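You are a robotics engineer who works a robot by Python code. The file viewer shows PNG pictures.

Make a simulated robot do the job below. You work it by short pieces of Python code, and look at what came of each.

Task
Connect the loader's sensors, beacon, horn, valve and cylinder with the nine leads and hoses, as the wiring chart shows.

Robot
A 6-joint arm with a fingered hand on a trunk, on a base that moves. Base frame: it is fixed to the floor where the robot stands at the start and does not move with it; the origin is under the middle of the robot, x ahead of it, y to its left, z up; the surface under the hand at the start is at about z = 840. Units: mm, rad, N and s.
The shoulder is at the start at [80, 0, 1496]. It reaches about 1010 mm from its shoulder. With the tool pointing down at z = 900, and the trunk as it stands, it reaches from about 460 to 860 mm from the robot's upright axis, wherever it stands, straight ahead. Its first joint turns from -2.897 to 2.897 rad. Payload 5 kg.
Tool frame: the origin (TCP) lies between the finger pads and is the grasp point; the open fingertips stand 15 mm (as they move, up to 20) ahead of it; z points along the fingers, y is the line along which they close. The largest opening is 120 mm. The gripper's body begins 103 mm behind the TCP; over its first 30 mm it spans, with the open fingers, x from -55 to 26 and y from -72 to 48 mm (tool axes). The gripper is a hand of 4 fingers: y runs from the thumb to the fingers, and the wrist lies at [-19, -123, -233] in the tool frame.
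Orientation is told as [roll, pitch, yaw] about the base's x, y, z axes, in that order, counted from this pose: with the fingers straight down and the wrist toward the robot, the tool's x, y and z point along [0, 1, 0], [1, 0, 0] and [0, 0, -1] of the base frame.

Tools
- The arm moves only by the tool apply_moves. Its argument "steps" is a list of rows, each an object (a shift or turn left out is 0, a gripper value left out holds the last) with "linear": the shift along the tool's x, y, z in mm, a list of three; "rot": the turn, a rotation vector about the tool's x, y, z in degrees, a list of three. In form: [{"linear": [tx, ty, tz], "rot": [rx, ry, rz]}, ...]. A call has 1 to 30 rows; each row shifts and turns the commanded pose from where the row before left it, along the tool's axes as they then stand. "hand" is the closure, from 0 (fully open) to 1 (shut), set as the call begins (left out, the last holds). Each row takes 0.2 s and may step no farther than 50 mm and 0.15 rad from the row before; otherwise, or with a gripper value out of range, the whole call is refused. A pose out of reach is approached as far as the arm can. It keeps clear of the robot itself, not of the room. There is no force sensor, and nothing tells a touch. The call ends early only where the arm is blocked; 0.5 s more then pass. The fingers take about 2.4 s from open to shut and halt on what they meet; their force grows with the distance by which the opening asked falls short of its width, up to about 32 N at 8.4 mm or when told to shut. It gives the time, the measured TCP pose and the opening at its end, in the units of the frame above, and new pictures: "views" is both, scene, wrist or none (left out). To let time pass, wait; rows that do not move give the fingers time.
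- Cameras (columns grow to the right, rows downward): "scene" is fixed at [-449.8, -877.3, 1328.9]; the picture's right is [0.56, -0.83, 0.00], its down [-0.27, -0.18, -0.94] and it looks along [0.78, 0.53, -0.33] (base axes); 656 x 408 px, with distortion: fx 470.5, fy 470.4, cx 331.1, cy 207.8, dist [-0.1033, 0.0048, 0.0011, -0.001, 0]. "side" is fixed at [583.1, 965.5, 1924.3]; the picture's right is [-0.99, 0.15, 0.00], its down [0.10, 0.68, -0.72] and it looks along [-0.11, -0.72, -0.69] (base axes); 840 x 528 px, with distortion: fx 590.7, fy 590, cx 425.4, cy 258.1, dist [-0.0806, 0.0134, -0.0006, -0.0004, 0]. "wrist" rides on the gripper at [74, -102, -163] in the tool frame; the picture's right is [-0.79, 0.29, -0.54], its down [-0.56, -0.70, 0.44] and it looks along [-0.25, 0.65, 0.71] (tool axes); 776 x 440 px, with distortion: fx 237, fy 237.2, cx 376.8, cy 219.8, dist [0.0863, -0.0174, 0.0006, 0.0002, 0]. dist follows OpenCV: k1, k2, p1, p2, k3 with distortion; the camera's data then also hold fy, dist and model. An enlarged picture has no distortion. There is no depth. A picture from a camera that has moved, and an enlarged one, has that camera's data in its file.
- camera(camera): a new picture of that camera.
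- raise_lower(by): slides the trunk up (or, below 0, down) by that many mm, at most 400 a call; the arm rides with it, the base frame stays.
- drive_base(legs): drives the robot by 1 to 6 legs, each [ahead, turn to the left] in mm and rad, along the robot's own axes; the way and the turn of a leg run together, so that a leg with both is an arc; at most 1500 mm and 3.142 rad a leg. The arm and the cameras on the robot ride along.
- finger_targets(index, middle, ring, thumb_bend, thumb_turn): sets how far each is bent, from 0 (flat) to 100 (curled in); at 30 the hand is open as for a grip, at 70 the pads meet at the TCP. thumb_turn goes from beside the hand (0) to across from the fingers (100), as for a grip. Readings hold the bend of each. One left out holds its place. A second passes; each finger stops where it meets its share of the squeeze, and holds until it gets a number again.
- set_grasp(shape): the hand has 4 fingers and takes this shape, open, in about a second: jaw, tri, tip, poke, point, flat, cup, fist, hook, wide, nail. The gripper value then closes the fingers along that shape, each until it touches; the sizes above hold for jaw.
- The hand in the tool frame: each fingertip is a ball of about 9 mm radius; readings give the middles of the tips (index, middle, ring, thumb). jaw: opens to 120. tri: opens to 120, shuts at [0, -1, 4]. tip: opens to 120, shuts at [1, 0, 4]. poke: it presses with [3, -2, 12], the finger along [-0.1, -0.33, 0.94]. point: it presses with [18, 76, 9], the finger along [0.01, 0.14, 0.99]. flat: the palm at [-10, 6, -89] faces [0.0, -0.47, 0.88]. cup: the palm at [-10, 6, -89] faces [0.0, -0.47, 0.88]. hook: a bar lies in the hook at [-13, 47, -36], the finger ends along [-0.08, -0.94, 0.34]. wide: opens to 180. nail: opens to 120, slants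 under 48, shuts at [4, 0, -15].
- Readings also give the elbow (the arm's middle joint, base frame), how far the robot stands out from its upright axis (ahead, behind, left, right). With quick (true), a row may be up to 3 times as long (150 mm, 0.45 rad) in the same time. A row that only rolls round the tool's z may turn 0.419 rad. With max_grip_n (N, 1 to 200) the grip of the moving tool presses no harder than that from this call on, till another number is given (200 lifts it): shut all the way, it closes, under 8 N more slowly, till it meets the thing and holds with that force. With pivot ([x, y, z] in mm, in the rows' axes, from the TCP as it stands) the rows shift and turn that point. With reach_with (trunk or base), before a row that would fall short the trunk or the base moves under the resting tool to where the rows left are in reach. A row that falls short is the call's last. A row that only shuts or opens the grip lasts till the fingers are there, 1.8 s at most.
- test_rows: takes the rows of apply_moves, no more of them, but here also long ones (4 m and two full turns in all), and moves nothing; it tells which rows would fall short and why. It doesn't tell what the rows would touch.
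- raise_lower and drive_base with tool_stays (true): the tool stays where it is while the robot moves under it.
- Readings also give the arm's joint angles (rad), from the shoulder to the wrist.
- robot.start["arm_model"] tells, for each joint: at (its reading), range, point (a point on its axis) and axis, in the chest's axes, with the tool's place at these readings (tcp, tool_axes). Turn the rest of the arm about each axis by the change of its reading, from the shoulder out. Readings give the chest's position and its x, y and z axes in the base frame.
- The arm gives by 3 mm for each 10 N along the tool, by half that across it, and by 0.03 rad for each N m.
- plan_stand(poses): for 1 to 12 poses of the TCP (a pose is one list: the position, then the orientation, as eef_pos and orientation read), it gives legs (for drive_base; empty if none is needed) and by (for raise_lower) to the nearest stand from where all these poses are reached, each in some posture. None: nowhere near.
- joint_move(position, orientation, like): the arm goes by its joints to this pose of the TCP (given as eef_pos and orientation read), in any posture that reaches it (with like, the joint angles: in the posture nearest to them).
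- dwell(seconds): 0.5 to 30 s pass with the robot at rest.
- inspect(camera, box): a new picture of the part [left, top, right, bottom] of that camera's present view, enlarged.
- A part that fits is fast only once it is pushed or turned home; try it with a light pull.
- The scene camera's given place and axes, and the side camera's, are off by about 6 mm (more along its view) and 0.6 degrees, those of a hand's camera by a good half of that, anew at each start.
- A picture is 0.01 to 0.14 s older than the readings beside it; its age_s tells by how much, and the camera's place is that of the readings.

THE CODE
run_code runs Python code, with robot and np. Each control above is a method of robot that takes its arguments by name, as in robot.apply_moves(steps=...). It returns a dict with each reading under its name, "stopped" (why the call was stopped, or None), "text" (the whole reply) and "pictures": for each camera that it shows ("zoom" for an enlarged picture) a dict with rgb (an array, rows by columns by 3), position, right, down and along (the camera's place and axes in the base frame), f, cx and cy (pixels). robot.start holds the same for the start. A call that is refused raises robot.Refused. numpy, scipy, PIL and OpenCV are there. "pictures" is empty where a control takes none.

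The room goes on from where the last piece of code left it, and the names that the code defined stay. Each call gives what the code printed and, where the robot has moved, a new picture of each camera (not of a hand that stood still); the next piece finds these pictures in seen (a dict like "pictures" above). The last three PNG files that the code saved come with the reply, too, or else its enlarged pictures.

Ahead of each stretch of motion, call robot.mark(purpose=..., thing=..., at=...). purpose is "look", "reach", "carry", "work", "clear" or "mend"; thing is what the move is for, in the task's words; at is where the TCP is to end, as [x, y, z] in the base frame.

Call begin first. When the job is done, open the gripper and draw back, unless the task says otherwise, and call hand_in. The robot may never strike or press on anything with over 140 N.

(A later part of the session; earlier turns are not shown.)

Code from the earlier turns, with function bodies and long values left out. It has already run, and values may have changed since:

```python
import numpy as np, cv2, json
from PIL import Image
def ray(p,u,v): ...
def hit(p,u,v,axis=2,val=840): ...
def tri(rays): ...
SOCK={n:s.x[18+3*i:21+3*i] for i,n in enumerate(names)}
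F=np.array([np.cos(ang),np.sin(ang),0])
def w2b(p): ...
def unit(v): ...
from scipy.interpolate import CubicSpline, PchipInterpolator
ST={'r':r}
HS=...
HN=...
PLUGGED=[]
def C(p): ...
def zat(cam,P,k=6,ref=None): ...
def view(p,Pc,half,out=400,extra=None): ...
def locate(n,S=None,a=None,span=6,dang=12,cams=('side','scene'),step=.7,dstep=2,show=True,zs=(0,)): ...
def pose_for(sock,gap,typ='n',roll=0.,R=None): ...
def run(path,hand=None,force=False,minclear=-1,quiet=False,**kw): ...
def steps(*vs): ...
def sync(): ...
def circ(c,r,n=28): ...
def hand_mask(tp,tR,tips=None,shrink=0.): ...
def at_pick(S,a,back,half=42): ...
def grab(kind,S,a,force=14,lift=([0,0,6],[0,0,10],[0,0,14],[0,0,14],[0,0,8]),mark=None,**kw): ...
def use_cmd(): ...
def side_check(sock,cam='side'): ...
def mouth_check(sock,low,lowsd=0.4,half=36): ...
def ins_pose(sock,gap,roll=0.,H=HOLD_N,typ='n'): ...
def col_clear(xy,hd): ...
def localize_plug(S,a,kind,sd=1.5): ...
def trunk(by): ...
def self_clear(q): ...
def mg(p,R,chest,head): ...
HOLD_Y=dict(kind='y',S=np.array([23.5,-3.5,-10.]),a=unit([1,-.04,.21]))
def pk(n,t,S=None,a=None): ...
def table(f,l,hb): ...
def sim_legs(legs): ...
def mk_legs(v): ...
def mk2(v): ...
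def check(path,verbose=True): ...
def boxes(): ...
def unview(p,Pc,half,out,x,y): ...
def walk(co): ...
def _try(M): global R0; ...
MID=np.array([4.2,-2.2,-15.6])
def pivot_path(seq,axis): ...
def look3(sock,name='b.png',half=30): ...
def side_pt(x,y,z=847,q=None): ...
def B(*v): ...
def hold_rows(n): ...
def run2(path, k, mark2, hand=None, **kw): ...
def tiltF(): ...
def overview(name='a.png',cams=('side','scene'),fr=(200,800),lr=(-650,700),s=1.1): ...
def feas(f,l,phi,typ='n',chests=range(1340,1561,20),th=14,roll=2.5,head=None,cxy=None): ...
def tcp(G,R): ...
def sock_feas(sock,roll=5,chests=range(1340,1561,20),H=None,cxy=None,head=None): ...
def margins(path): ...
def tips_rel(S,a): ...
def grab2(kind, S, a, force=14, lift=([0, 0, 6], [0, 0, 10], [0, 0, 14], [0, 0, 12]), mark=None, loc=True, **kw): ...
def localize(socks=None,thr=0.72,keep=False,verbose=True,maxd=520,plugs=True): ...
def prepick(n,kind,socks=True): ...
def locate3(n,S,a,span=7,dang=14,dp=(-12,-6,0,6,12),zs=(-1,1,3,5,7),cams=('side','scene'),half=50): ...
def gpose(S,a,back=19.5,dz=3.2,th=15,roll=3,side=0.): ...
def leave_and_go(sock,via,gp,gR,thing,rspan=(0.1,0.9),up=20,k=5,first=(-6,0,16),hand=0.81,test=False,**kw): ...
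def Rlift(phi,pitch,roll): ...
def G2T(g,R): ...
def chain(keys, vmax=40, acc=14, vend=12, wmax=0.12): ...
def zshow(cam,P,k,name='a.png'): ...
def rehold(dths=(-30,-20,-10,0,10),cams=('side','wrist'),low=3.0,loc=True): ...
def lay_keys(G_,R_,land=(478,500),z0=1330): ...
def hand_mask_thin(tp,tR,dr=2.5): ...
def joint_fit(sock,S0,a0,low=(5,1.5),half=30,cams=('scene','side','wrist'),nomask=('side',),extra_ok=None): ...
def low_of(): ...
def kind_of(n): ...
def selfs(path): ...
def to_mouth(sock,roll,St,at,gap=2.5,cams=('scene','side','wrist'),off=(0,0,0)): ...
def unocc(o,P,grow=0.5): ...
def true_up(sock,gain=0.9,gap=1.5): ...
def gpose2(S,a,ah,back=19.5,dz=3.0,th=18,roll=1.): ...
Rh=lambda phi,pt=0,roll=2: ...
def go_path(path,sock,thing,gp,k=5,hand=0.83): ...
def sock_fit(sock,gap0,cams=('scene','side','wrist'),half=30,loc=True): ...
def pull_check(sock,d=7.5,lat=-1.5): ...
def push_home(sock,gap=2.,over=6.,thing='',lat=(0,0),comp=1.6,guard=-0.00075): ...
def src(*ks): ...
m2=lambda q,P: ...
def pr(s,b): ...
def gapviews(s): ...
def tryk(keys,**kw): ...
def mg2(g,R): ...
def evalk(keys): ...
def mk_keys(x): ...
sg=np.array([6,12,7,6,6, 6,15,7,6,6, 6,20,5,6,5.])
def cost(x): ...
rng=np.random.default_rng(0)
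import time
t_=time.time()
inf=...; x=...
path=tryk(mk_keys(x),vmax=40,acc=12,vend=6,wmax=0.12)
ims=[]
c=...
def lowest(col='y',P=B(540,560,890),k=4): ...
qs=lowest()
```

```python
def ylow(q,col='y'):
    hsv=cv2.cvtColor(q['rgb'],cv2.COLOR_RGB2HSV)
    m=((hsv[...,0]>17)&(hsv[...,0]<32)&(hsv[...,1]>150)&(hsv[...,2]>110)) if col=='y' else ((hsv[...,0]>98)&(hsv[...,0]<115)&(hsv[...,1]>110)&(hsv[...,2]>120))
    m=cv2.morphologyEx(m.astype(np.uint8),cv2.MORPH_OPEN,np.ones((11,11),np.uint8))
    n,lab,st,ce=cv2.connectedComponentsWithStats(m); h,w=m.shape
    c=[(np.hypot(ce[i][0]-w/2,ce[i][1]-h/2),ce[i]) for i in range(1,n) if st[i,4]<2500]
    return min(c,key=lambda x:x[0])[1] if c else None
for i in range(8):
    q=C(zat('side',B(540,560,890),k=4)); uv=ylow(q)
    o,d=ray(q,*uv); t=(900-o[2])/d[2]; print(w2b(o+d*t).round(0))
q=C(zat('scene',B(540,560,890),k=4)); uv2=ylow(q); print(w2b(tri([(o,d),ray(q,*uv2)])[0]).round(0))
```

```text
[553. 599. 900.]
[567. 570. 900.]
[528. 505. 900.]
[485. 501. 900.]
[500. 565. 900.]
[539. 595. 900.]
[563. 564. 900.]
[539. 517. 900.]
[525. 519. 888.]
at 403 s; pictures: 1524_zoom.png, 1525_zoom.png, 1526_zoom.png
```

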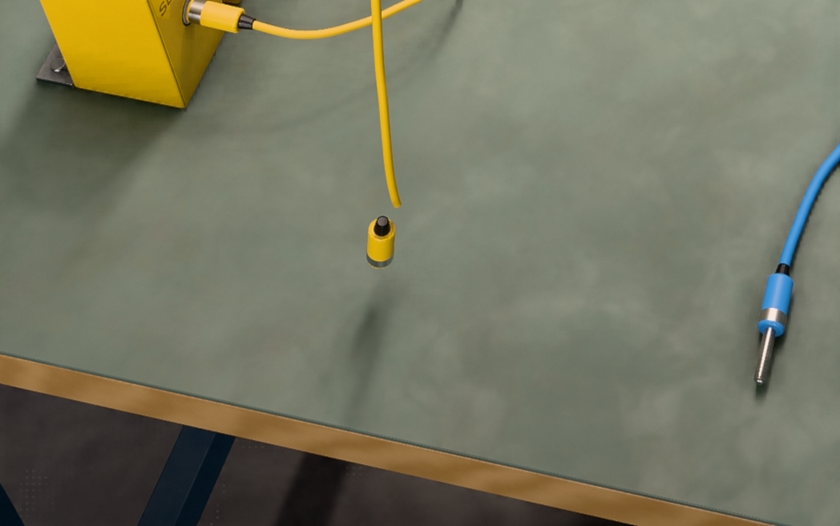

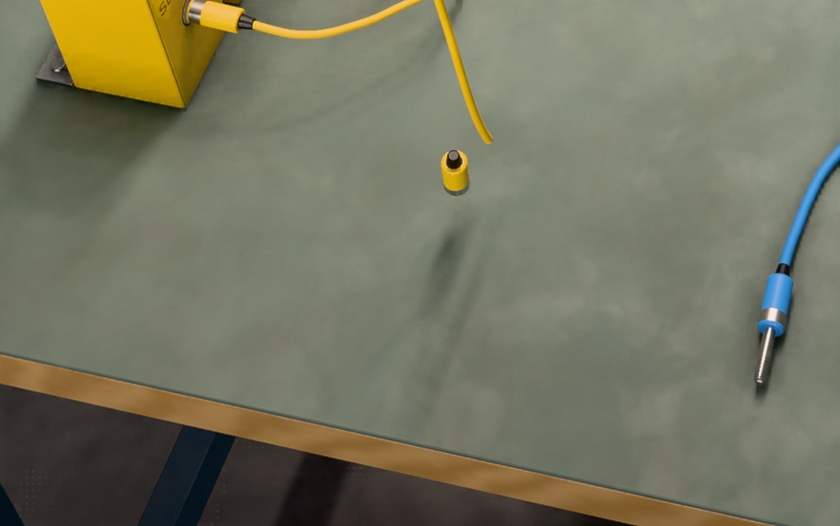

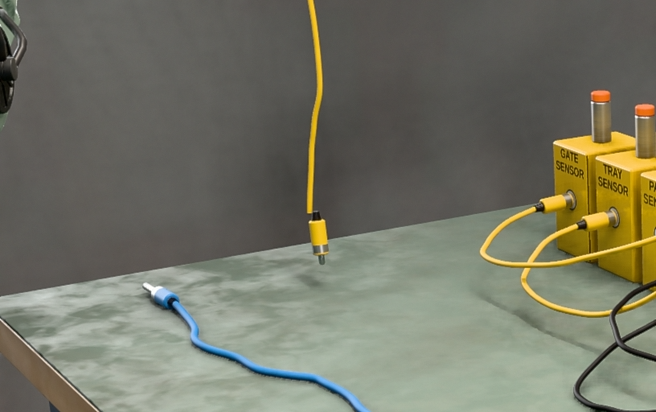

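```python
ROLL=-7
p_,R_=pose_for('in1',26,'n',ROLL); Gs=w2b(p_+R_@MID); print(Gs)
def mk_keys(x):
    return [((536,556,1296),Rlift(35,58,30)),((x[0],455,x[1]),Rlift(x[2],x[3],x[4])),((x[5],345,x[6]),Rlift(x[7],x[8],x[9])),((x[10],255,x[11]),Rlift(x[12],x[13],x[14])),(Gs,R_)]
x=np.array([540,1245,30,45,28, 565,1165,22,28,20, 610,1060,10,12,5.]); x0=x.copy(); sg=np.array([5,8,5,5,4, 6,8,5,5,5, 6,8,4,4,4.])
def cost(x):
    m,s,dq,n=evalk(mk_keys(x)); return -min(m,s/150,0.22)+0.002*(((x-x0)/sg)**2).sum()/5+0.5*max(0,dq-0.3),(round(m,2),int(s),round(dq,2),n)
c,inf=cost(x); print(c,inf); t_=time.time()
while time.time()-t_<25:
    y=x+sg*rng.normal(size=15)*(rng.random(15)<0.4); c2,i2=cost(y)
    if c2<c: x,c,inf=y,c2,i2
print(c,inf,x.round(0))
path=tryk(mk_keys(x),vmax=36,acc=8,vend=8,wmax=0.12)
q=C(zat('side',B(540,560,890),k=4)); uv=ylow(q); o,d=ray(q,*uv); print(w2b(o+d*(890-o[2])/d[2]).round(0))
```

```text
[667.95091735 199.08037506 963.36068376]
-0.22 (np.float64(0.28), 90, np.float64(0.11), 19)
-0.22 (np.float64(0.28), 90, np.float64(0.11), 19) [ 540. 1245.   30.   45.   28.  565. 1165.   22.   28.   20.  610. 1060.   10.   12.    5.]
20 rows; ik True margin 0.29 maxdq 0.12 self 90 clear [(14.0, 'plug_in2', 'iDIP'), (46.7, 'hub', 'tIP'), (51.1, 'sens', 'tIP'), (133.5, 'stalk', 'ttip')] qend [-0.17  0.28  1.47 -0.84 -1.66  1.89]
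[(2, 0.44), (2, 0.45), (2, 0.44), (2, 0.41), (2, 0.38), (2, 0.35), (2, 0.33), (2, 0.32), (2, 0.33), (2, 0.35), (2, 0.39), (4, 0.35), (4, 0.31), (4, 0.29), (4, 0.29), (4, 0.3), (4, 0.31), (4, 0.33), (4, 0.34), (4, 0.35)]
[106, 104, 100, 97, 94, 92, 90, 90, 90, 92, 96, 102, 108, 115, 122, 131, 140, 147, 152, 154]
[533. 506. 890.]
at 405 s; pictures: 1527_zoom.png
```

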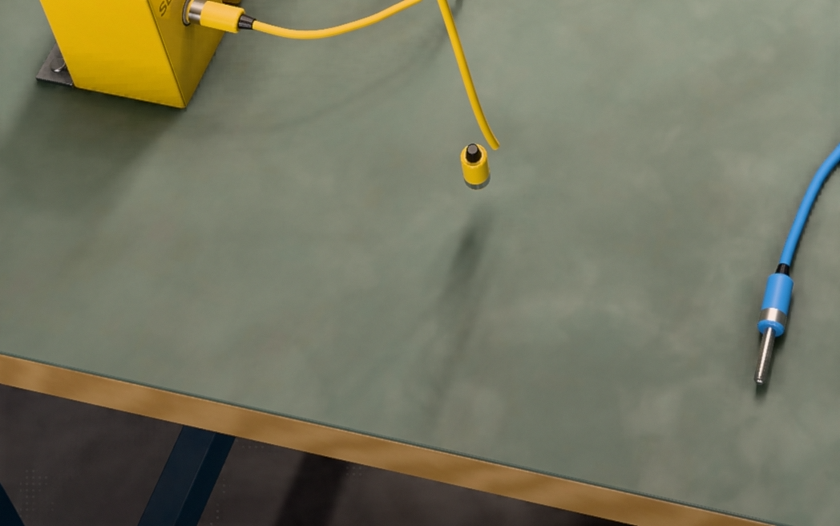

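```python
keys=mk_keys(x); keys[0]=((536,558,1291),Rlift(35,58,30))
path=chain(keys,vmax=36,acc=8,vend=8,wmax=0.12)
run(path,max_grip_n=21,quiet=True)
St_,at_=rehold((-30,-20,-10,0,10),low=3.2,cams=('wrist',))
joint_fit('in1',St_,at_,low=(3.2,1.0))
```

```text
t 411.8 cmd b [669.2 194.9 947.7] read-cmd [0.2 0.3 1.6] [-0.27  0.28 -0.13] open 3.4 tips [5.2, 10.7, -15.0] [3.3, -15.1, -16.0] chest 1499.3 tilt [0.0, 0.0] stopped None
loc dev b [-1.56 -0.39 -0.22] [-0.05 -0.06  0.11] {'part': (0.71, 0.0), 'in1': (0.8, 1.3)} plugs {'in2': (0.43, 0.79), 'in3': (0.46, 0.31), 'out1': (0.69, 0.92), 'out2': (0.62, 0.38), 'out3': (0.53, 0.61)} missed []
coarse 3.4 -3.0
in hand: back 20.2 low 3.71 y -4.26 theta 17.7 yaw 3.8 rms 0.68 ['wrist'] [52] sd [0.14 0.26 0.37] [0.37 0.47]
theta 14.5 yaw 1.6 rms 0.69 [21, 3, 48] tip-socket [-24.62  -1.97   0.52] axis L -3.9 U 5.7
at 412 s; pictures: scene, wrist, side, a.png
```

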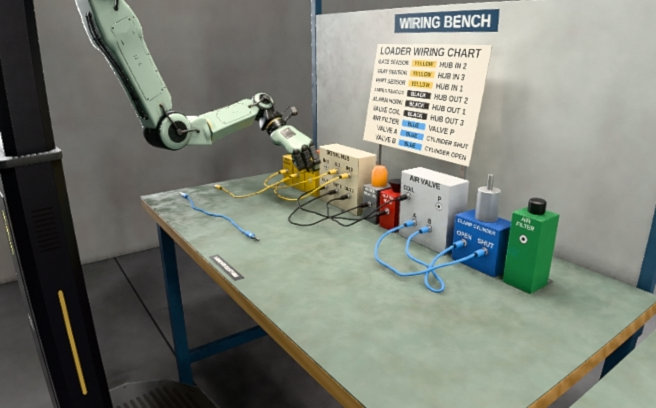

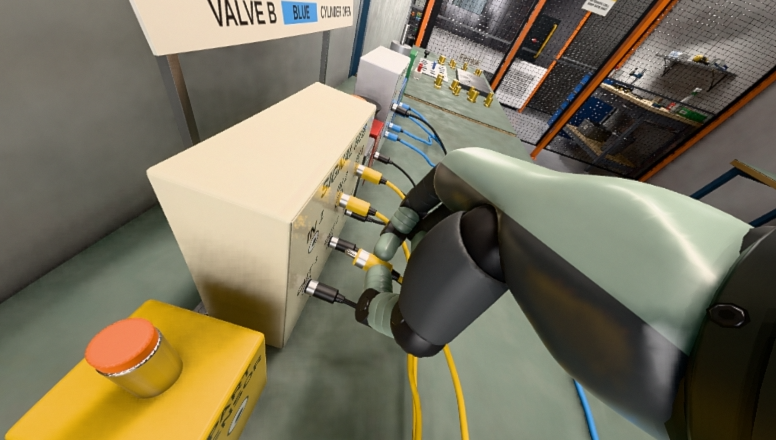

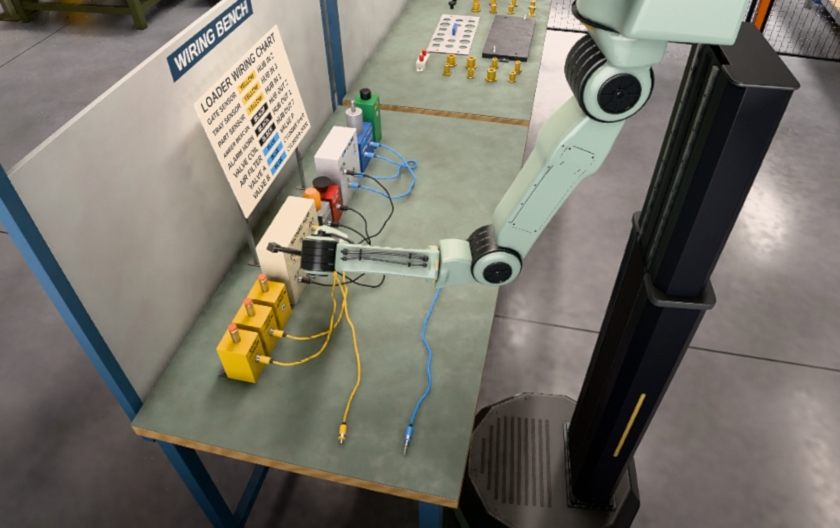

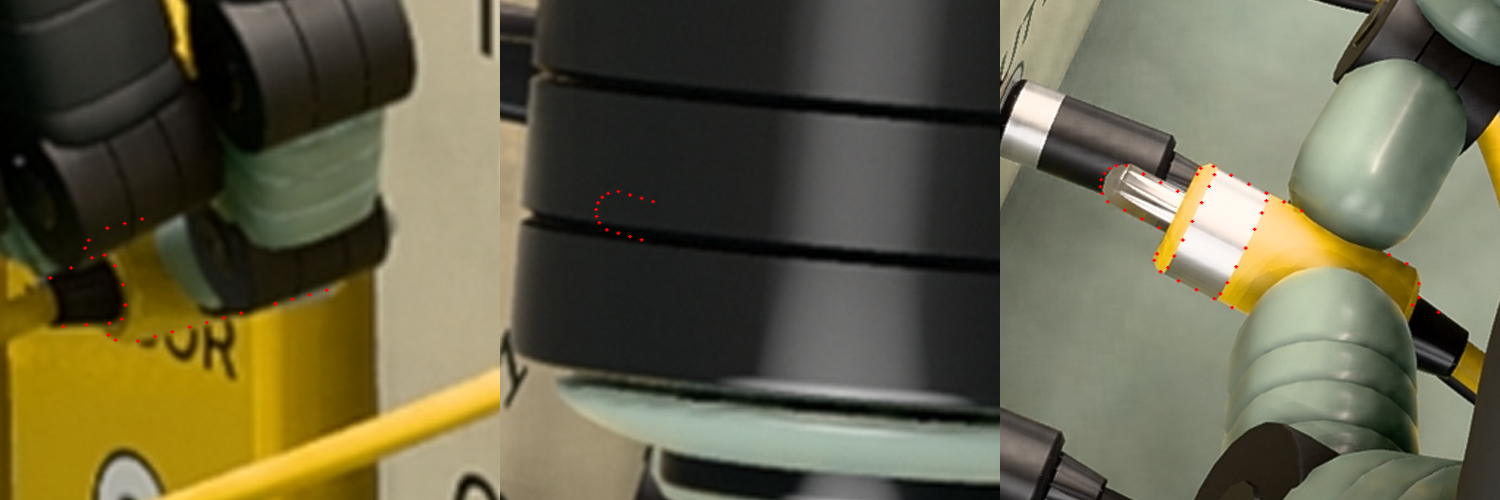

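```python
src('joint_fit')
rj=joint_fit('in1',St_,at_,low=(3.2,1.0),cams=('scene','wrist'))
St_,at_=rj[0],rj[1]; print(St_,at_)
r_=to_mouth('in1',ROLL,St_,at_,gap=2.5,cams=('scene','wrist'))
```

```text
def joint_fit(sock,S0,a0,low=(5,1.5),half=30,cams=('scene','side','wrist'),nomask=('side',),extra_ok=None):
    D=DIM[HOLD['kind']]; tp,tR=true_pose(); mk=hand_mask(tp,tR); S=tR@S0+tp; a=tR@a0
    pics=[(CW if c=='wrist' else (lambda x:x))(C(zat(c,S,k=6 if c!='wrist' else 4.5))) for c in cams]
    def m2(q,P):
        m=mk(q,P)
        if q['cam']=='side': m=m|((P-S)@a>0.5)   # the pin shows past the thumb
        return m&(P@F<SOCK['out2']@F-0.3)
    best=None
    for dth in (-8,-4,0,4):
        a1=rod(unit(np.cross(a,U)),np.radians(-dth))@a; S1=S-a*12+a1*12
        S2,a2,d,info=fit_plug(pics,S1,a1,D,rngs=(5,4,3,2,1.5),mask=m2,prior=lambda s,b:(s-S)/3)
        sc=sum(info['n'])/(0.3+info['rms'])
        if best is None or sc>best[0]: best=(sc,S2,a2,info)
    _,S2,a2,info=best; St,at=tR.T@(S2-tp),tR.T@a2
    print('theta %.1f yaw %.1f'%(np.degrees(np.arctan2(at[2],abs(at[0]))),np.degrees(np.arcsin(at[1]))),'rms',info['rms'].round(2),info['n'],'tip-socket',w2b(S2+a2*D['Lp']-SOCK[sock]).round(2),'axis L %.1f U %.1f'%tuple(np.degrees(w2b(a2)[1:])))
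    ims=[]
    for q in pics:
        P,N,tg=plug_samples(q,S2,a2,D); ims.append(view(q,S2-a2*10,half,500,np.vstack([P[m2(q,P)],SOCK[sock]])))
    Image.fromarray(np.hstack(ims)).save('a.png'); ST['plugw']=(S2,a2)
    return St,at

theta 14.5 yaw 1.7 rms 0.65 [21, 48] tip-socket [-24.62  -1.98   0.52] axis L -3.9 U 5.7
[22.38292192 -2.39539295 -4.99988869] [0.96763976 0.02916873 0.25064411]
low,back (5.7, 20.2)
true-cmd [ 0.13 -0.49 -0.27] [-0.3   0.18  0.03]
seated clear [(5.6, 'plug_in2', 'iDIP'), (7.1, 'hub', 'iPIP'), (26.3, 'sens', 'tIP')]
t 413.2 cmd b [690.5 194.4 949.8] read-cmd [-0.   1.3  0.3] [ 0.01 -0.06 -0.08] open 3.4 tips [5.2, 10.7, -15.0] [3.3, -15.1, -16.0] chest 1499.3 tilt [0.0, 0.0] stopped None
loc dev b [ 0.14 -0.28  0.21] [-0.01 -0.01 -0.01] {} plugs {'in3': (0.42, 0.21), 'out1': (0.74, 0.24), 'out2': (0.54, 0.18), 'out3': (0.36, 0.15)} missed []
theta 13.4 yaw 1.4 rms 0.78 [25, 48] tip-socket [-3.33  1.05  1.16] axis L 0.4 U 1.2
at 413 s; pictures: scene, wrist, side, a.png
```

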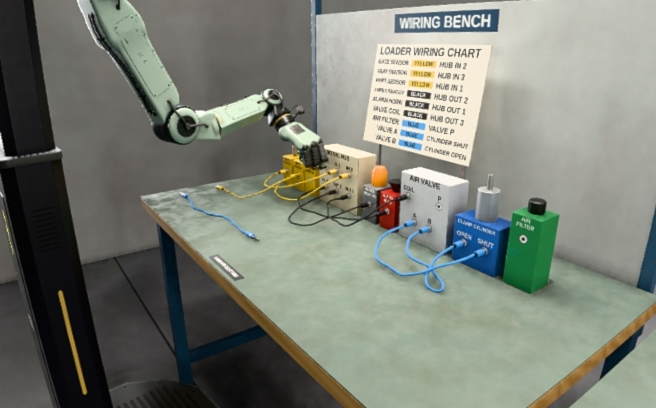

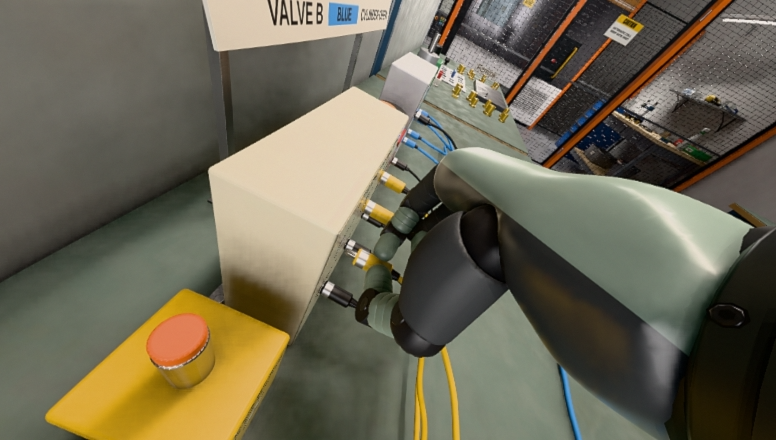

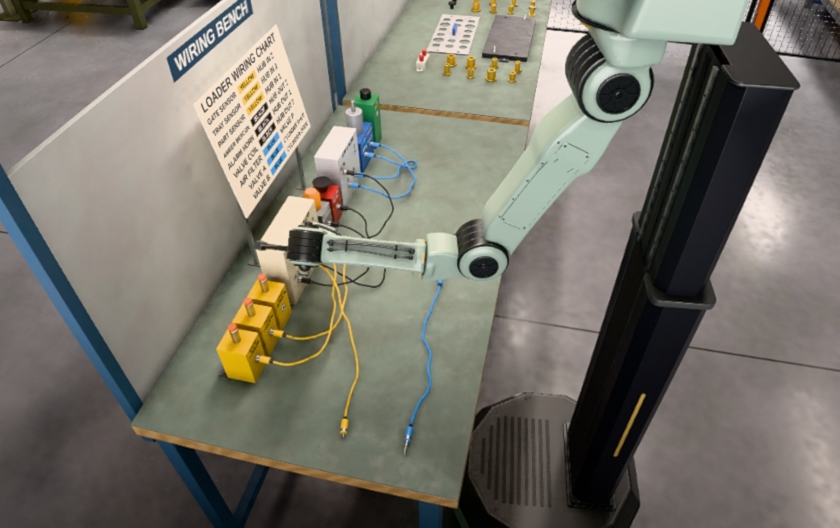

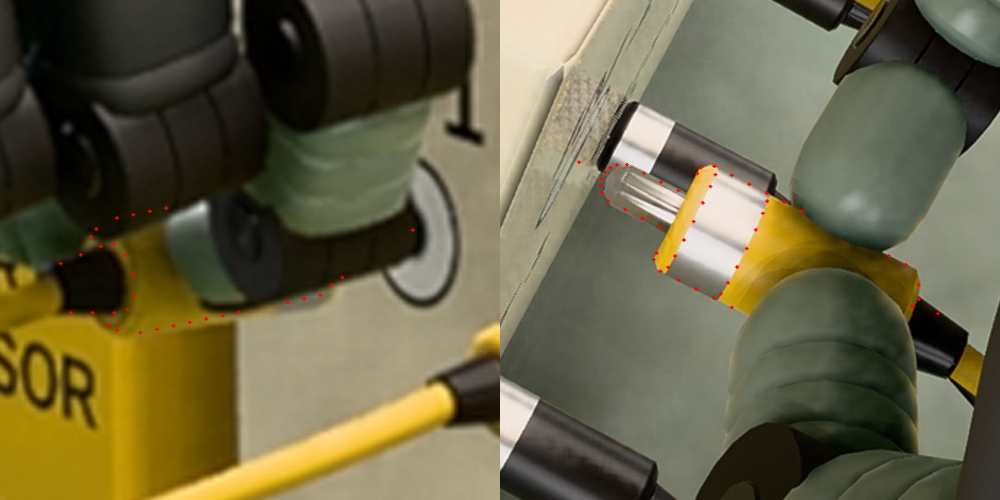

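```python
push_home('in1',gap=3.2,over=8.5,thing='yellow plug into HUB IN 1',lat=(-0.7,-0.4),comp=0.8)
```

```text
t 414.1 cmd b [697.5 193.7 949.4] read-cmd [-1.1  3.2  1.6] [-0.1  -0.18 -0.07] open 3.4 tips [5.2, 10.7, -15.0] [3.3, -15.1, -16.0] chest 1499.3 tilt [-0.0002, 0.0001] stopped None
tilt change -0.0002 finger change 0.0
t 415.4 cmd b [712.2 194.5 949.4] read-cmd [-5.7  1.9  2.2] [-0.16 -0.13 -0.3 ] open 3.6 tips [5.2, 10.7, -15.0] [1.2, -14.9, -17.2] chest 1500.7 tilt [-0.0014, 0.0001] stopped None
tilt change -0.0013
at 415 s; pictures: scene, wrist, side, b.png
```

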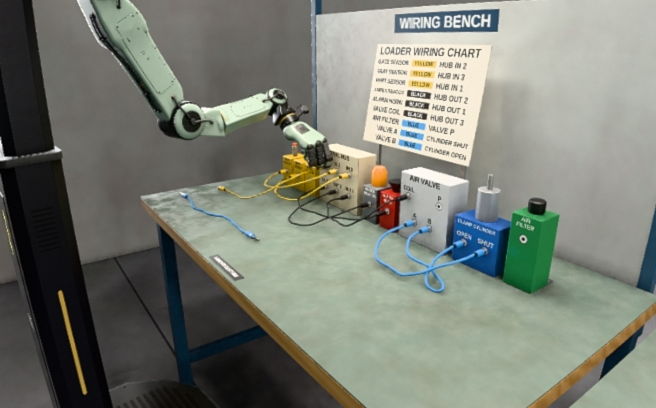

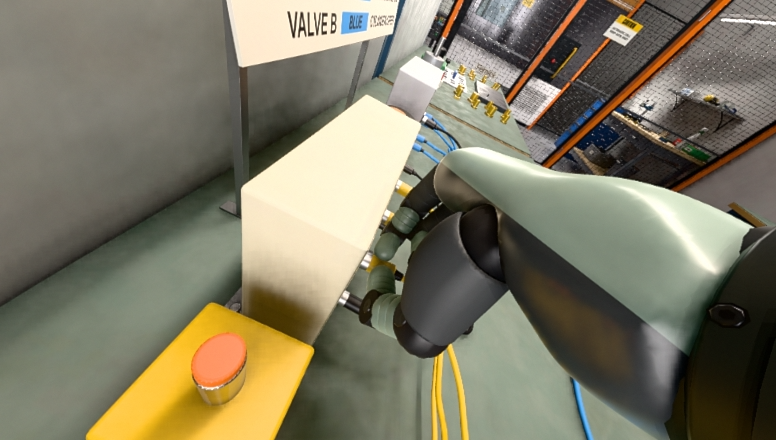

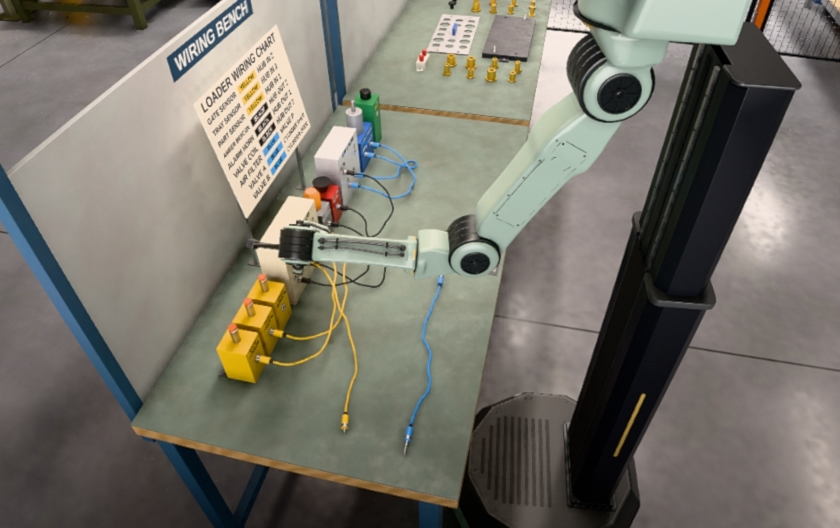

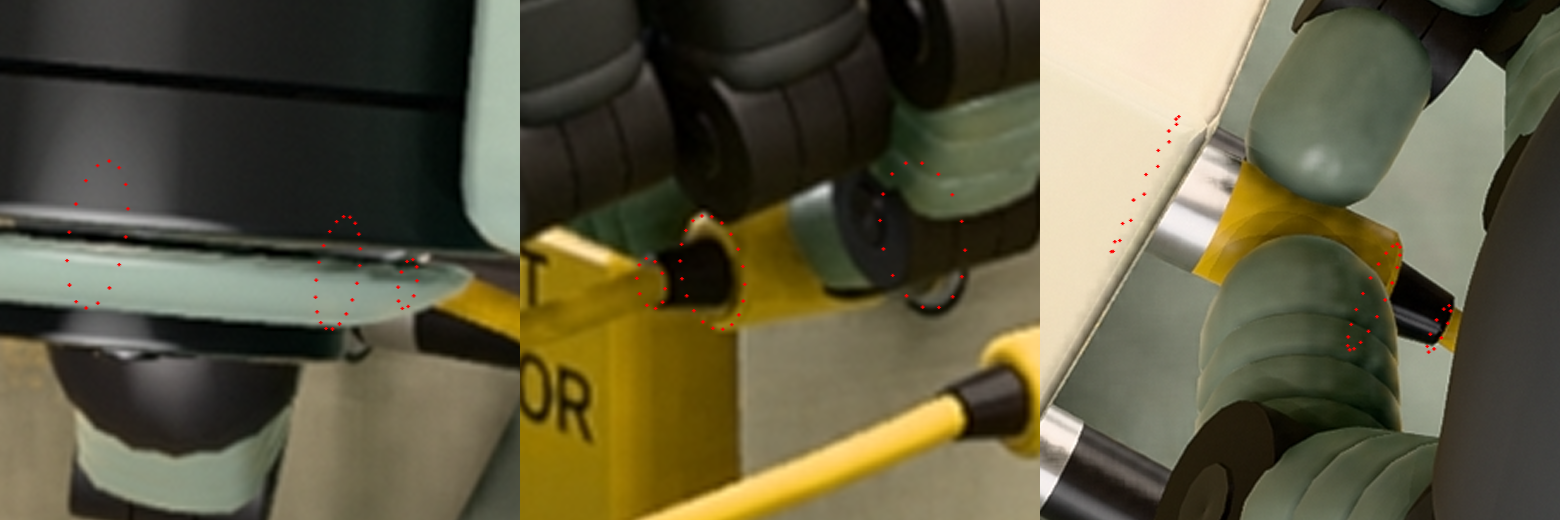

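```python
run(steps([1.0,0,0],[1.0,0,0]),quiet=True,minclear=-10); print(tiltF()-ST['t0'])
def scview(s):
    q=C(zat('scene',SOCK[s]-F*20,k=6)); P=SOCK[s]
    return view(q,P-F*30,16,450,np.vstack([circ(P-F*29.5,6.6,20),circ(P-F*38,2.9,10)]))
g1=scview('in1')
robot.mark(purpose='work',thing='light pull on the plug in HUB IN 1',at=(ST['p']+B(-10.5,-1,0)).tolist())
pull_check('in1',d=10.5,lat=-1.0)
g2=scview('in1'); Image.fromarray(np.hstack([g1,g2])).save('a.png')
```

```text
t 416.3 cmd b [714.2 194.5 949.4] read-cmd [-6.4  1.7  2. ] [-0.16 -0.13 -0.3 ] open 3.6 tips [5.2, 10.7, -15.0] [-0.9, -15.3, -17.0] chest 1500.9 tilt [-0.0019, 0.0006] stopped None
-0.001988388616571768
t 417.0 cmd b [703.7 193.5 949.4] read-cmd [2.9 2.2 3.5] [-0.05 -0.18 -0.24] open 3.7 tips [5.2, 10.7, -15.0] [2.0, -13.9, -15.2] chest 1500.1 tilt [0.0004, -0.0004] stopped None
tilt change 0.0005
at 417 s; pictures: scene, wrist, side, b.png, a.png
```

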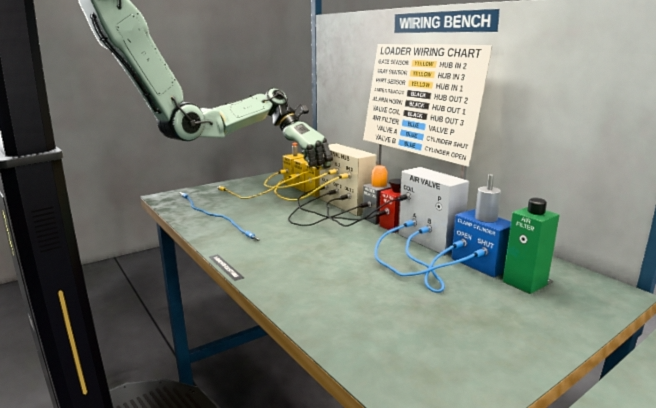

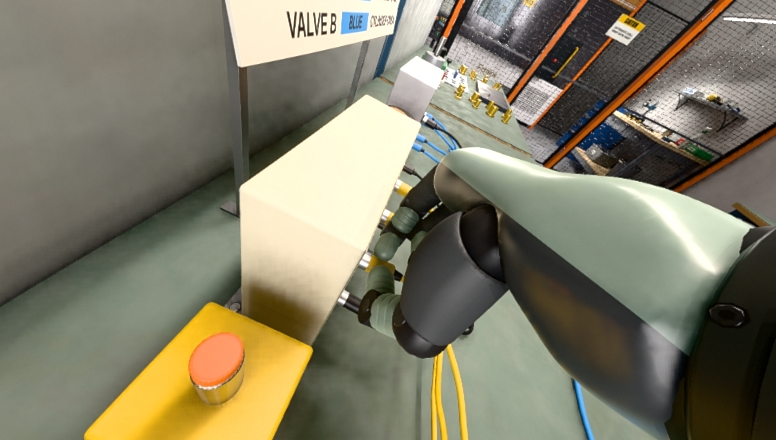

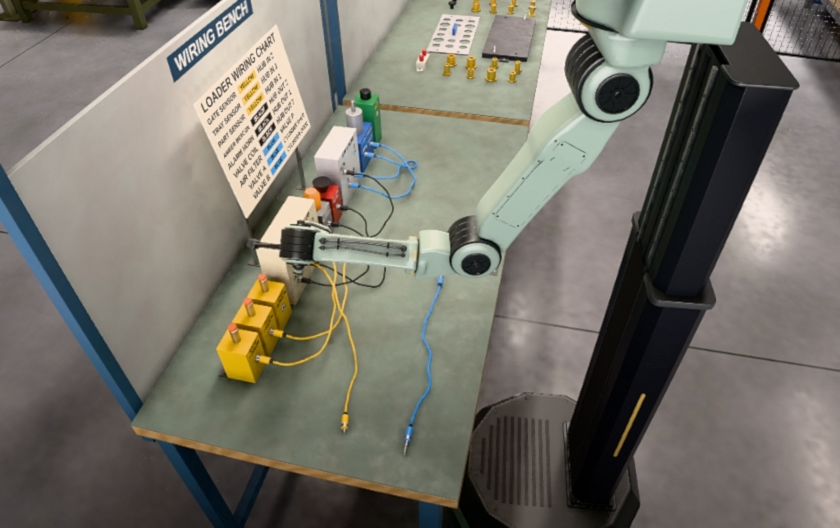

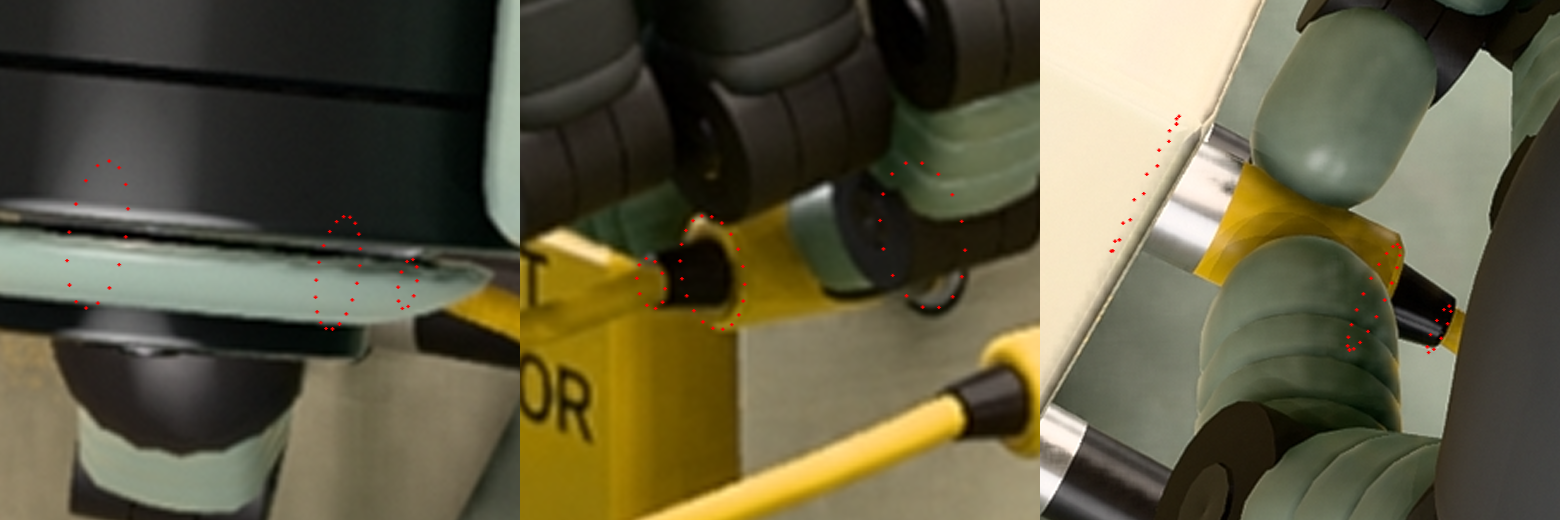

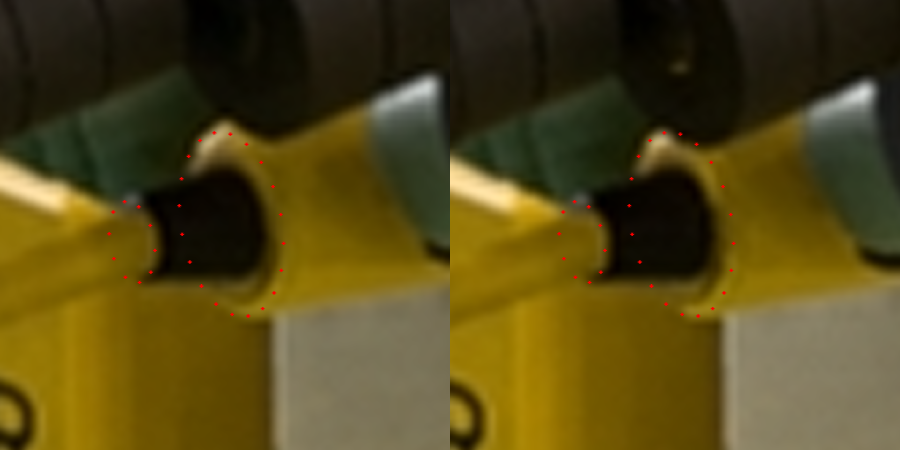

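```python
PLUGGED.append('in1')
sp=C(robot.camera(camera='side')['pictures']['side'])
A_=hit(sp,344.7,428,2,847); B_=hit(sp,346,413,2,847); print(w2b(A_),w2b(B_))
S_,a_=locate('Y3R',S=A_,a=unit(A_-B_),span=7,dang=16)
overview('a.png',cams=('side',))
```

```text
Traceback (most recent call last):
  File "code236", line 2, in <module>
    sp=C(robot.camera(camera='side')['pictures']['side'])
  File "code19", line 11, in C
    q=corr_w(p,WX) if p['cam']=='wrist' else corr(p,CX[p['cam']])
                      ~^^^^^^^
KeyError: 'cam'
at 417 s; pictures: none, as the robot has not moved
```

```python
sp=robot.camera(camera='side')['pictures']['side']; sp['cam']='side'; sp=C(sp)
A_=hit(sp,344.7,428,2,847); B_=hit(sp,346,413,2,847); print(w2b(A_),w2b(B_))
S_,a_=locate('Y3R',S=A_,a=unit(A_-B_),span=7,dang=16)
overview('a.png')
```

```text
[497.40308478 537.43408811 847.        ] [505.77777239 503.19166708 847.        ]
Y3R score 8.39 S [497.5 538.6 847. ] dir 104.8 pitch 0.1 rms 0.49 [63, 71]
at 417 s; pictures: loc.png, a.png
```

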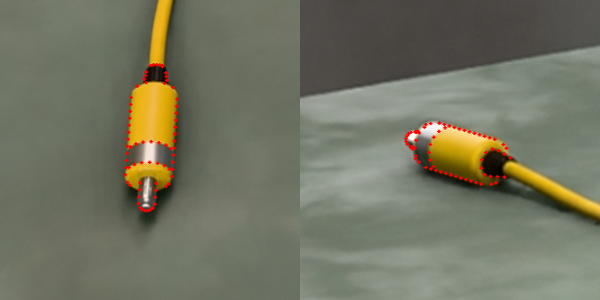

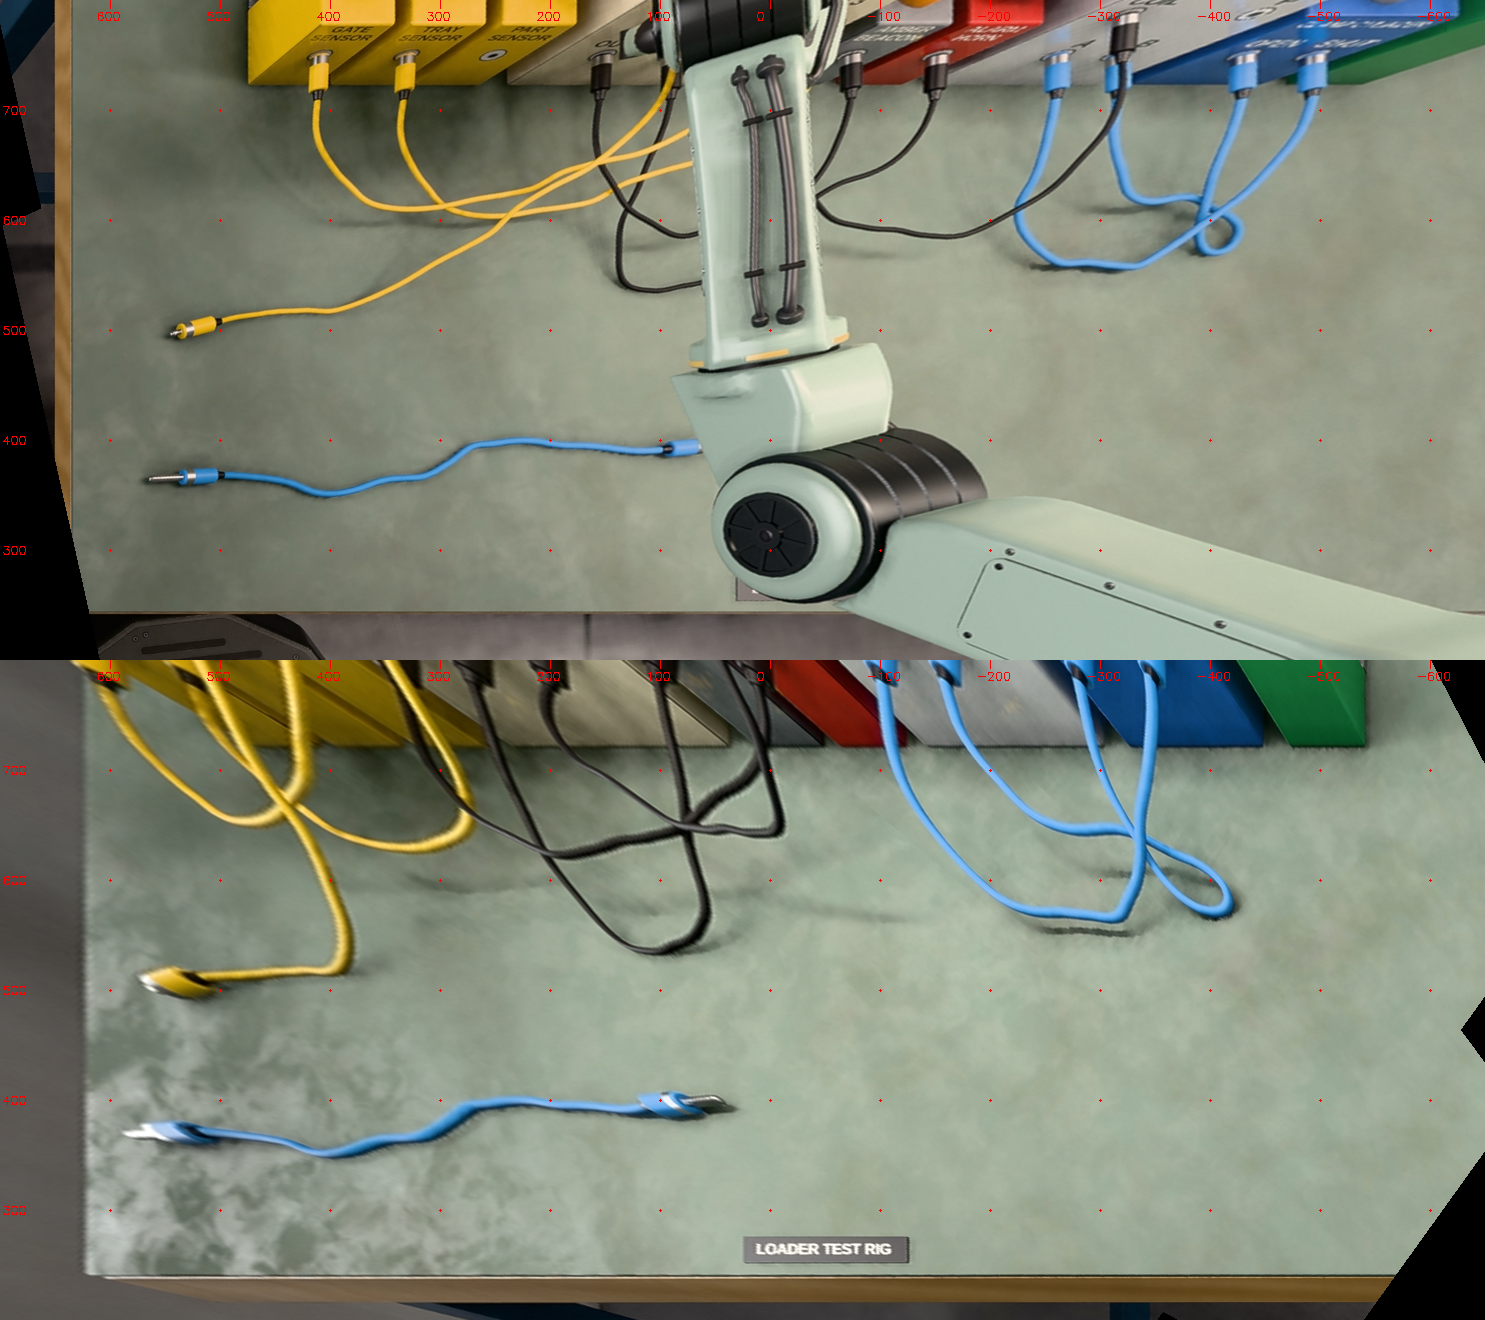

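```python
sq=C(zat('side',B(620,300,880),k=3)); cq=C(zat('scene',B(620,300,880),k=5))
def dens(P,n=200):
    P=np.array(P,float); d=np.r_[0,np.cumsum(np.linalg.norm(np.diff(P,axis=0),axis=1))]; return PchipInterpolator(d,P)(np.linspace(0,d[-1],n))
def curve3(sv,cv):
    o1=np.array(sq['position']); o2=np.array(cq['position']); out=[]; cv=dens(cv)
    for l_,f_ in sv:
        r1=(o1,unit(B(f_,l_,843)-o1)); c=[]
        for l2,f2 in cv:
            P,e=tri([r1,(o2,unit(B(f2,l2,843)-o2))]); c.append((e[0],P))
        e=np.array([x[0] for x in c]); js=[j for j in range(1,len(e)-1) if e[j]<=e[j-1] and e[j]<=e[j+1] and e[j]<3]
        out.append([w2b(c[j][1]).round(0).tolist() for j in js])
    return out
for r in curve3([(408,670),(392,630),(365,612),(330,610),(290,616),(220,625),(190,642),(150,655),(100,670)],[(600,775),(570,720),(530,675),(490,653),(465,653),(440,670),(425,700),(425,750),(430,800)]): print('gate',r)
for r in curve3([(333,670),(318,630),(295,610),(265,603),(220,606),(165,615),(120,640)],[(520,770),(480,710),(440,675),(400,645),(350,630),(310,630),(280,640),(272,660),(285,710),(330,800)]): print('tray',r)
Image.fromarray(np.hstack([cv2.resize(sq['rgb'],(780,490)),cv2.resize(cq['rgb'],(780,490))])).save('a.png')
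for g in (25,-10):
    p_,R_=ins_pose('part',g,7,H=HOLD_Y); c=w2b(HS[:,:3]@R_.T+p_); print(g,[(n,tuple(int(v) for v in cc)) for n,cc in zip(HN,c)][:14])
```

```text
gate [[651.0, 436.0, 886.0], [666.0, 413.0, 850.0]]
gate [[616.0, 416.0, 879.0], [622.0, 405.0, 863.0]]
gate [[598.0, 389.0, 879.0]]
gate [[590.0, 367.0, 894.0], [596.0, 357.0, 880.0]]
gate [[589.0, 341.0, 911.0], [600.0, 322.0, 885.0]]
gate [[589.0, 295.0, 933.0], [603.0, 265.0, 898.0]]
gate [[616.0, 243.0, 906.0]]
gate [[624.0, 215.0, 916.0]]
gate [[632.0, 180.0, 928.0]]
tray [[651.0, 363.0, 885.0], [678.0, 320.0, 825.0]]
tray [[618.0, 340.0, 874.0], [630.0, 318.0, 843.0]]
tray [[600.0, 315.0, 869.0], [603.0, 309.0, 862.0]]
tray [[588.0, 295.0, 882.0], [594.0, 284.0, 867.0]]
tray [[583.0, 269.0, 903.0], [597.0, 239.0, 866.0]]
tray [[582.0, 238.0, 927.0], [603.0, 192.0, 874.0]]
tray [[621.0, 162.0, 889.0]]
25 [('itip', (667, 270, 893)), ('iDIP', (667, 248, 898)), ('iPIP', (666, 238, 923)), ('iprox', (663, 243, 948)), ('iMCP', (660, 247, 974)), ('ttip', (667, 313, 899)), ('tIP', (667, 337, 905)), ('tMP', (658, 337, 943)), ('tbase', (647, 319, 985)), ('mDIP', (647, 284, 912)), ('mPIP', (647, 250, 914)), ('rDIP', (621, 304, 919)), ('rPIP', (619, 266, 913)), ('rMCP', (610, 257, 954))]
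-10 [('itip', (702, 270, 893)), ('iDIP', (702, 248, 898)), ('iPIP', (701, 238, 923)), ('iprox', (698, 243, 948)), ('iMCP', (695, 247, 974)), ('ttip', (702, 313, 899)), ('tIP', (702, 337, 905)), ('tMP', (693, 337, 943)), ('tbase', (682, 319, 985)), ('mDIP', (682, 284, 912)), ('mPIP', (682, 250, 914)), ('rDIP', (656, 304, 919)), ('rPIP', (654, 266, 913)), ('rMCP', (645, 257, 954))]
at 417 s; pictures: a.png
```

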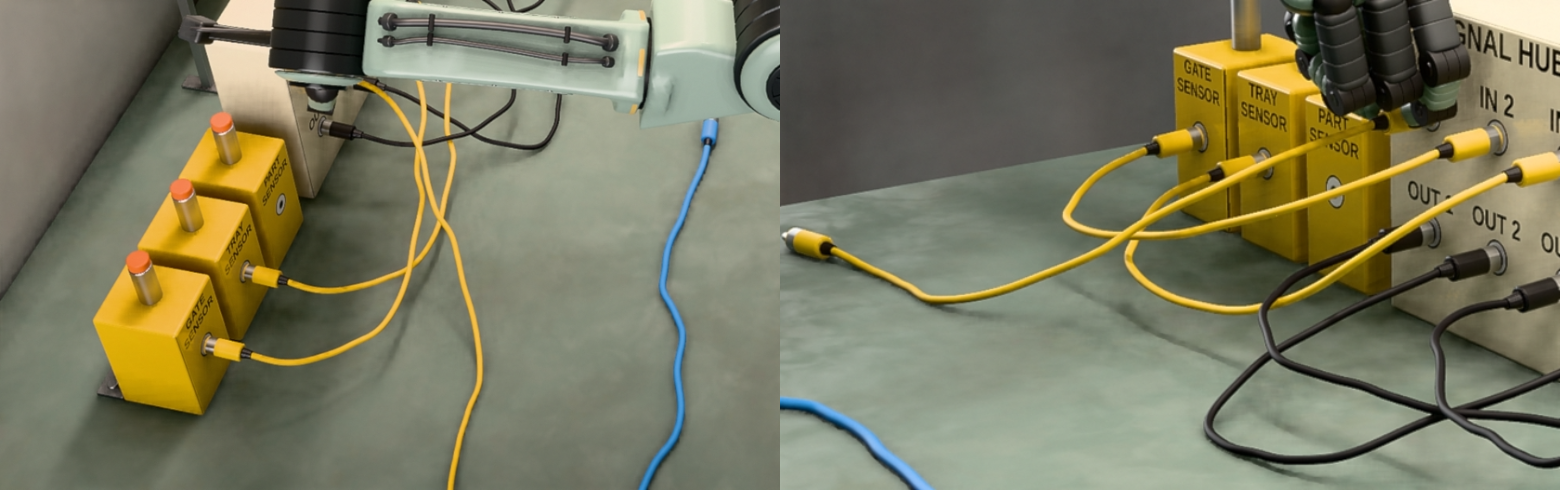

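```python
gp,gR=gpose(S_,a_,19.8,2.3,20,2.5)
G0=w2b(ST['p']+ST['R']@MID); Gp=w2b(gp+gR@MID); print(G0,Gp)
keys=[((G0+[-8,0,17]),ST['R']),((G0+[-35,25,52]),Rh(10,0,-3)),((590,350,1005),Rh(52,0,2)),((515,490,950),Rh(97,2,2.5)),(Gp+[0,0,50],gR),(Gp+[0,0,20],gR)]
path=hold_rows(2)+chain(keys,vmax=45,acc=16,vend=10,wmax=0.13)
okk,w=check(path); print(margins(path)); print(selfs(path))
assert okk and min(m for j,m in margins(path))>0.15 and min(selfs(path))>25
go_path(path,'in1','free end of the last yellow lead, for PART SENSOR',gp,hand=0.845)
S_,a_=locate('Y3R',span=3,dang=6,show=False)
prepick('Y3R','y')
```

```text
[703.80569923 197.62233027 965.18395279] [501.92094431 519.45599974 849.35343376]
22 rows; ik True margin 0.29 maxdq 0.14 self 74 clear [(3.0, 'plug_in1', 'mDIP'), (4.7, 'plug_in2', 'iDIP'), (6.4, 'hub', 'iPIP'), (19.7, 'table', 'ttip')] qend [-0.44 -0.08  1.67  0.1  -0.84  0.37]
[(4, 0.37), (4, 0.37), (4, 0.35), (4, 0.3), (4, 0.29), (4, 0.3), (4, 0.34), (4, 0.39), (4, 0.44), (4, 0.5), (4, 0.55), (2, 0.54), (2, 0.53), (2, 0.53), (2, 0.54), (2, 0.56), (2, 0.59), (2, 0.65), (2, 0.74), (2, 0.82), (2, 0.87), (2, 0.89)]
[174, 174, 172, 166, 158, 146, 135, 125, 116, 108, 100, 94, 89, 84, 79, 75, 74, 75, 78, 79, 80, 80]
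t 419.9 cmd b [678.4 210.  995.1] read-cmd [1.  3.6 0.5] [0.01 0.08 0.07] open 19.8 tips [3.8, 19.9, -15.3] [2.6, -20.0, -15.4] chest 1501.0 tilt [0.0001, -0.0001] stopped None
t 424.3 cmd b [504.4 521.5 853.4] read-cmd [0.8 2.7 3. ] [ 0.19  0.15 -0.22] open 24.4 tips [4.8, 20.3, -14.7] [3.0, -22.6, -16.1] chest 1500.9 tilt [0.0, 0.0] stopped None
Y3R score 8.36 S [497.8 538.7 847.2] dir 104.6 pitch 0.6 rms 0.56 [66, 70]
loc dev b [0. 0. 0.] [0. 0. 0.] {} plugs {} missed []
plug seen off by [-0.1   0.63  0.47] rms 0.73 [47]
true-cmd [0.14 2.12 1.86]
tips rel plug (back,left,up): [[16.8, -22.3, 24.3], [19.0, 20.6, 23.2]]
at 424 s; pictures: scene, wrist, side, a.png
```

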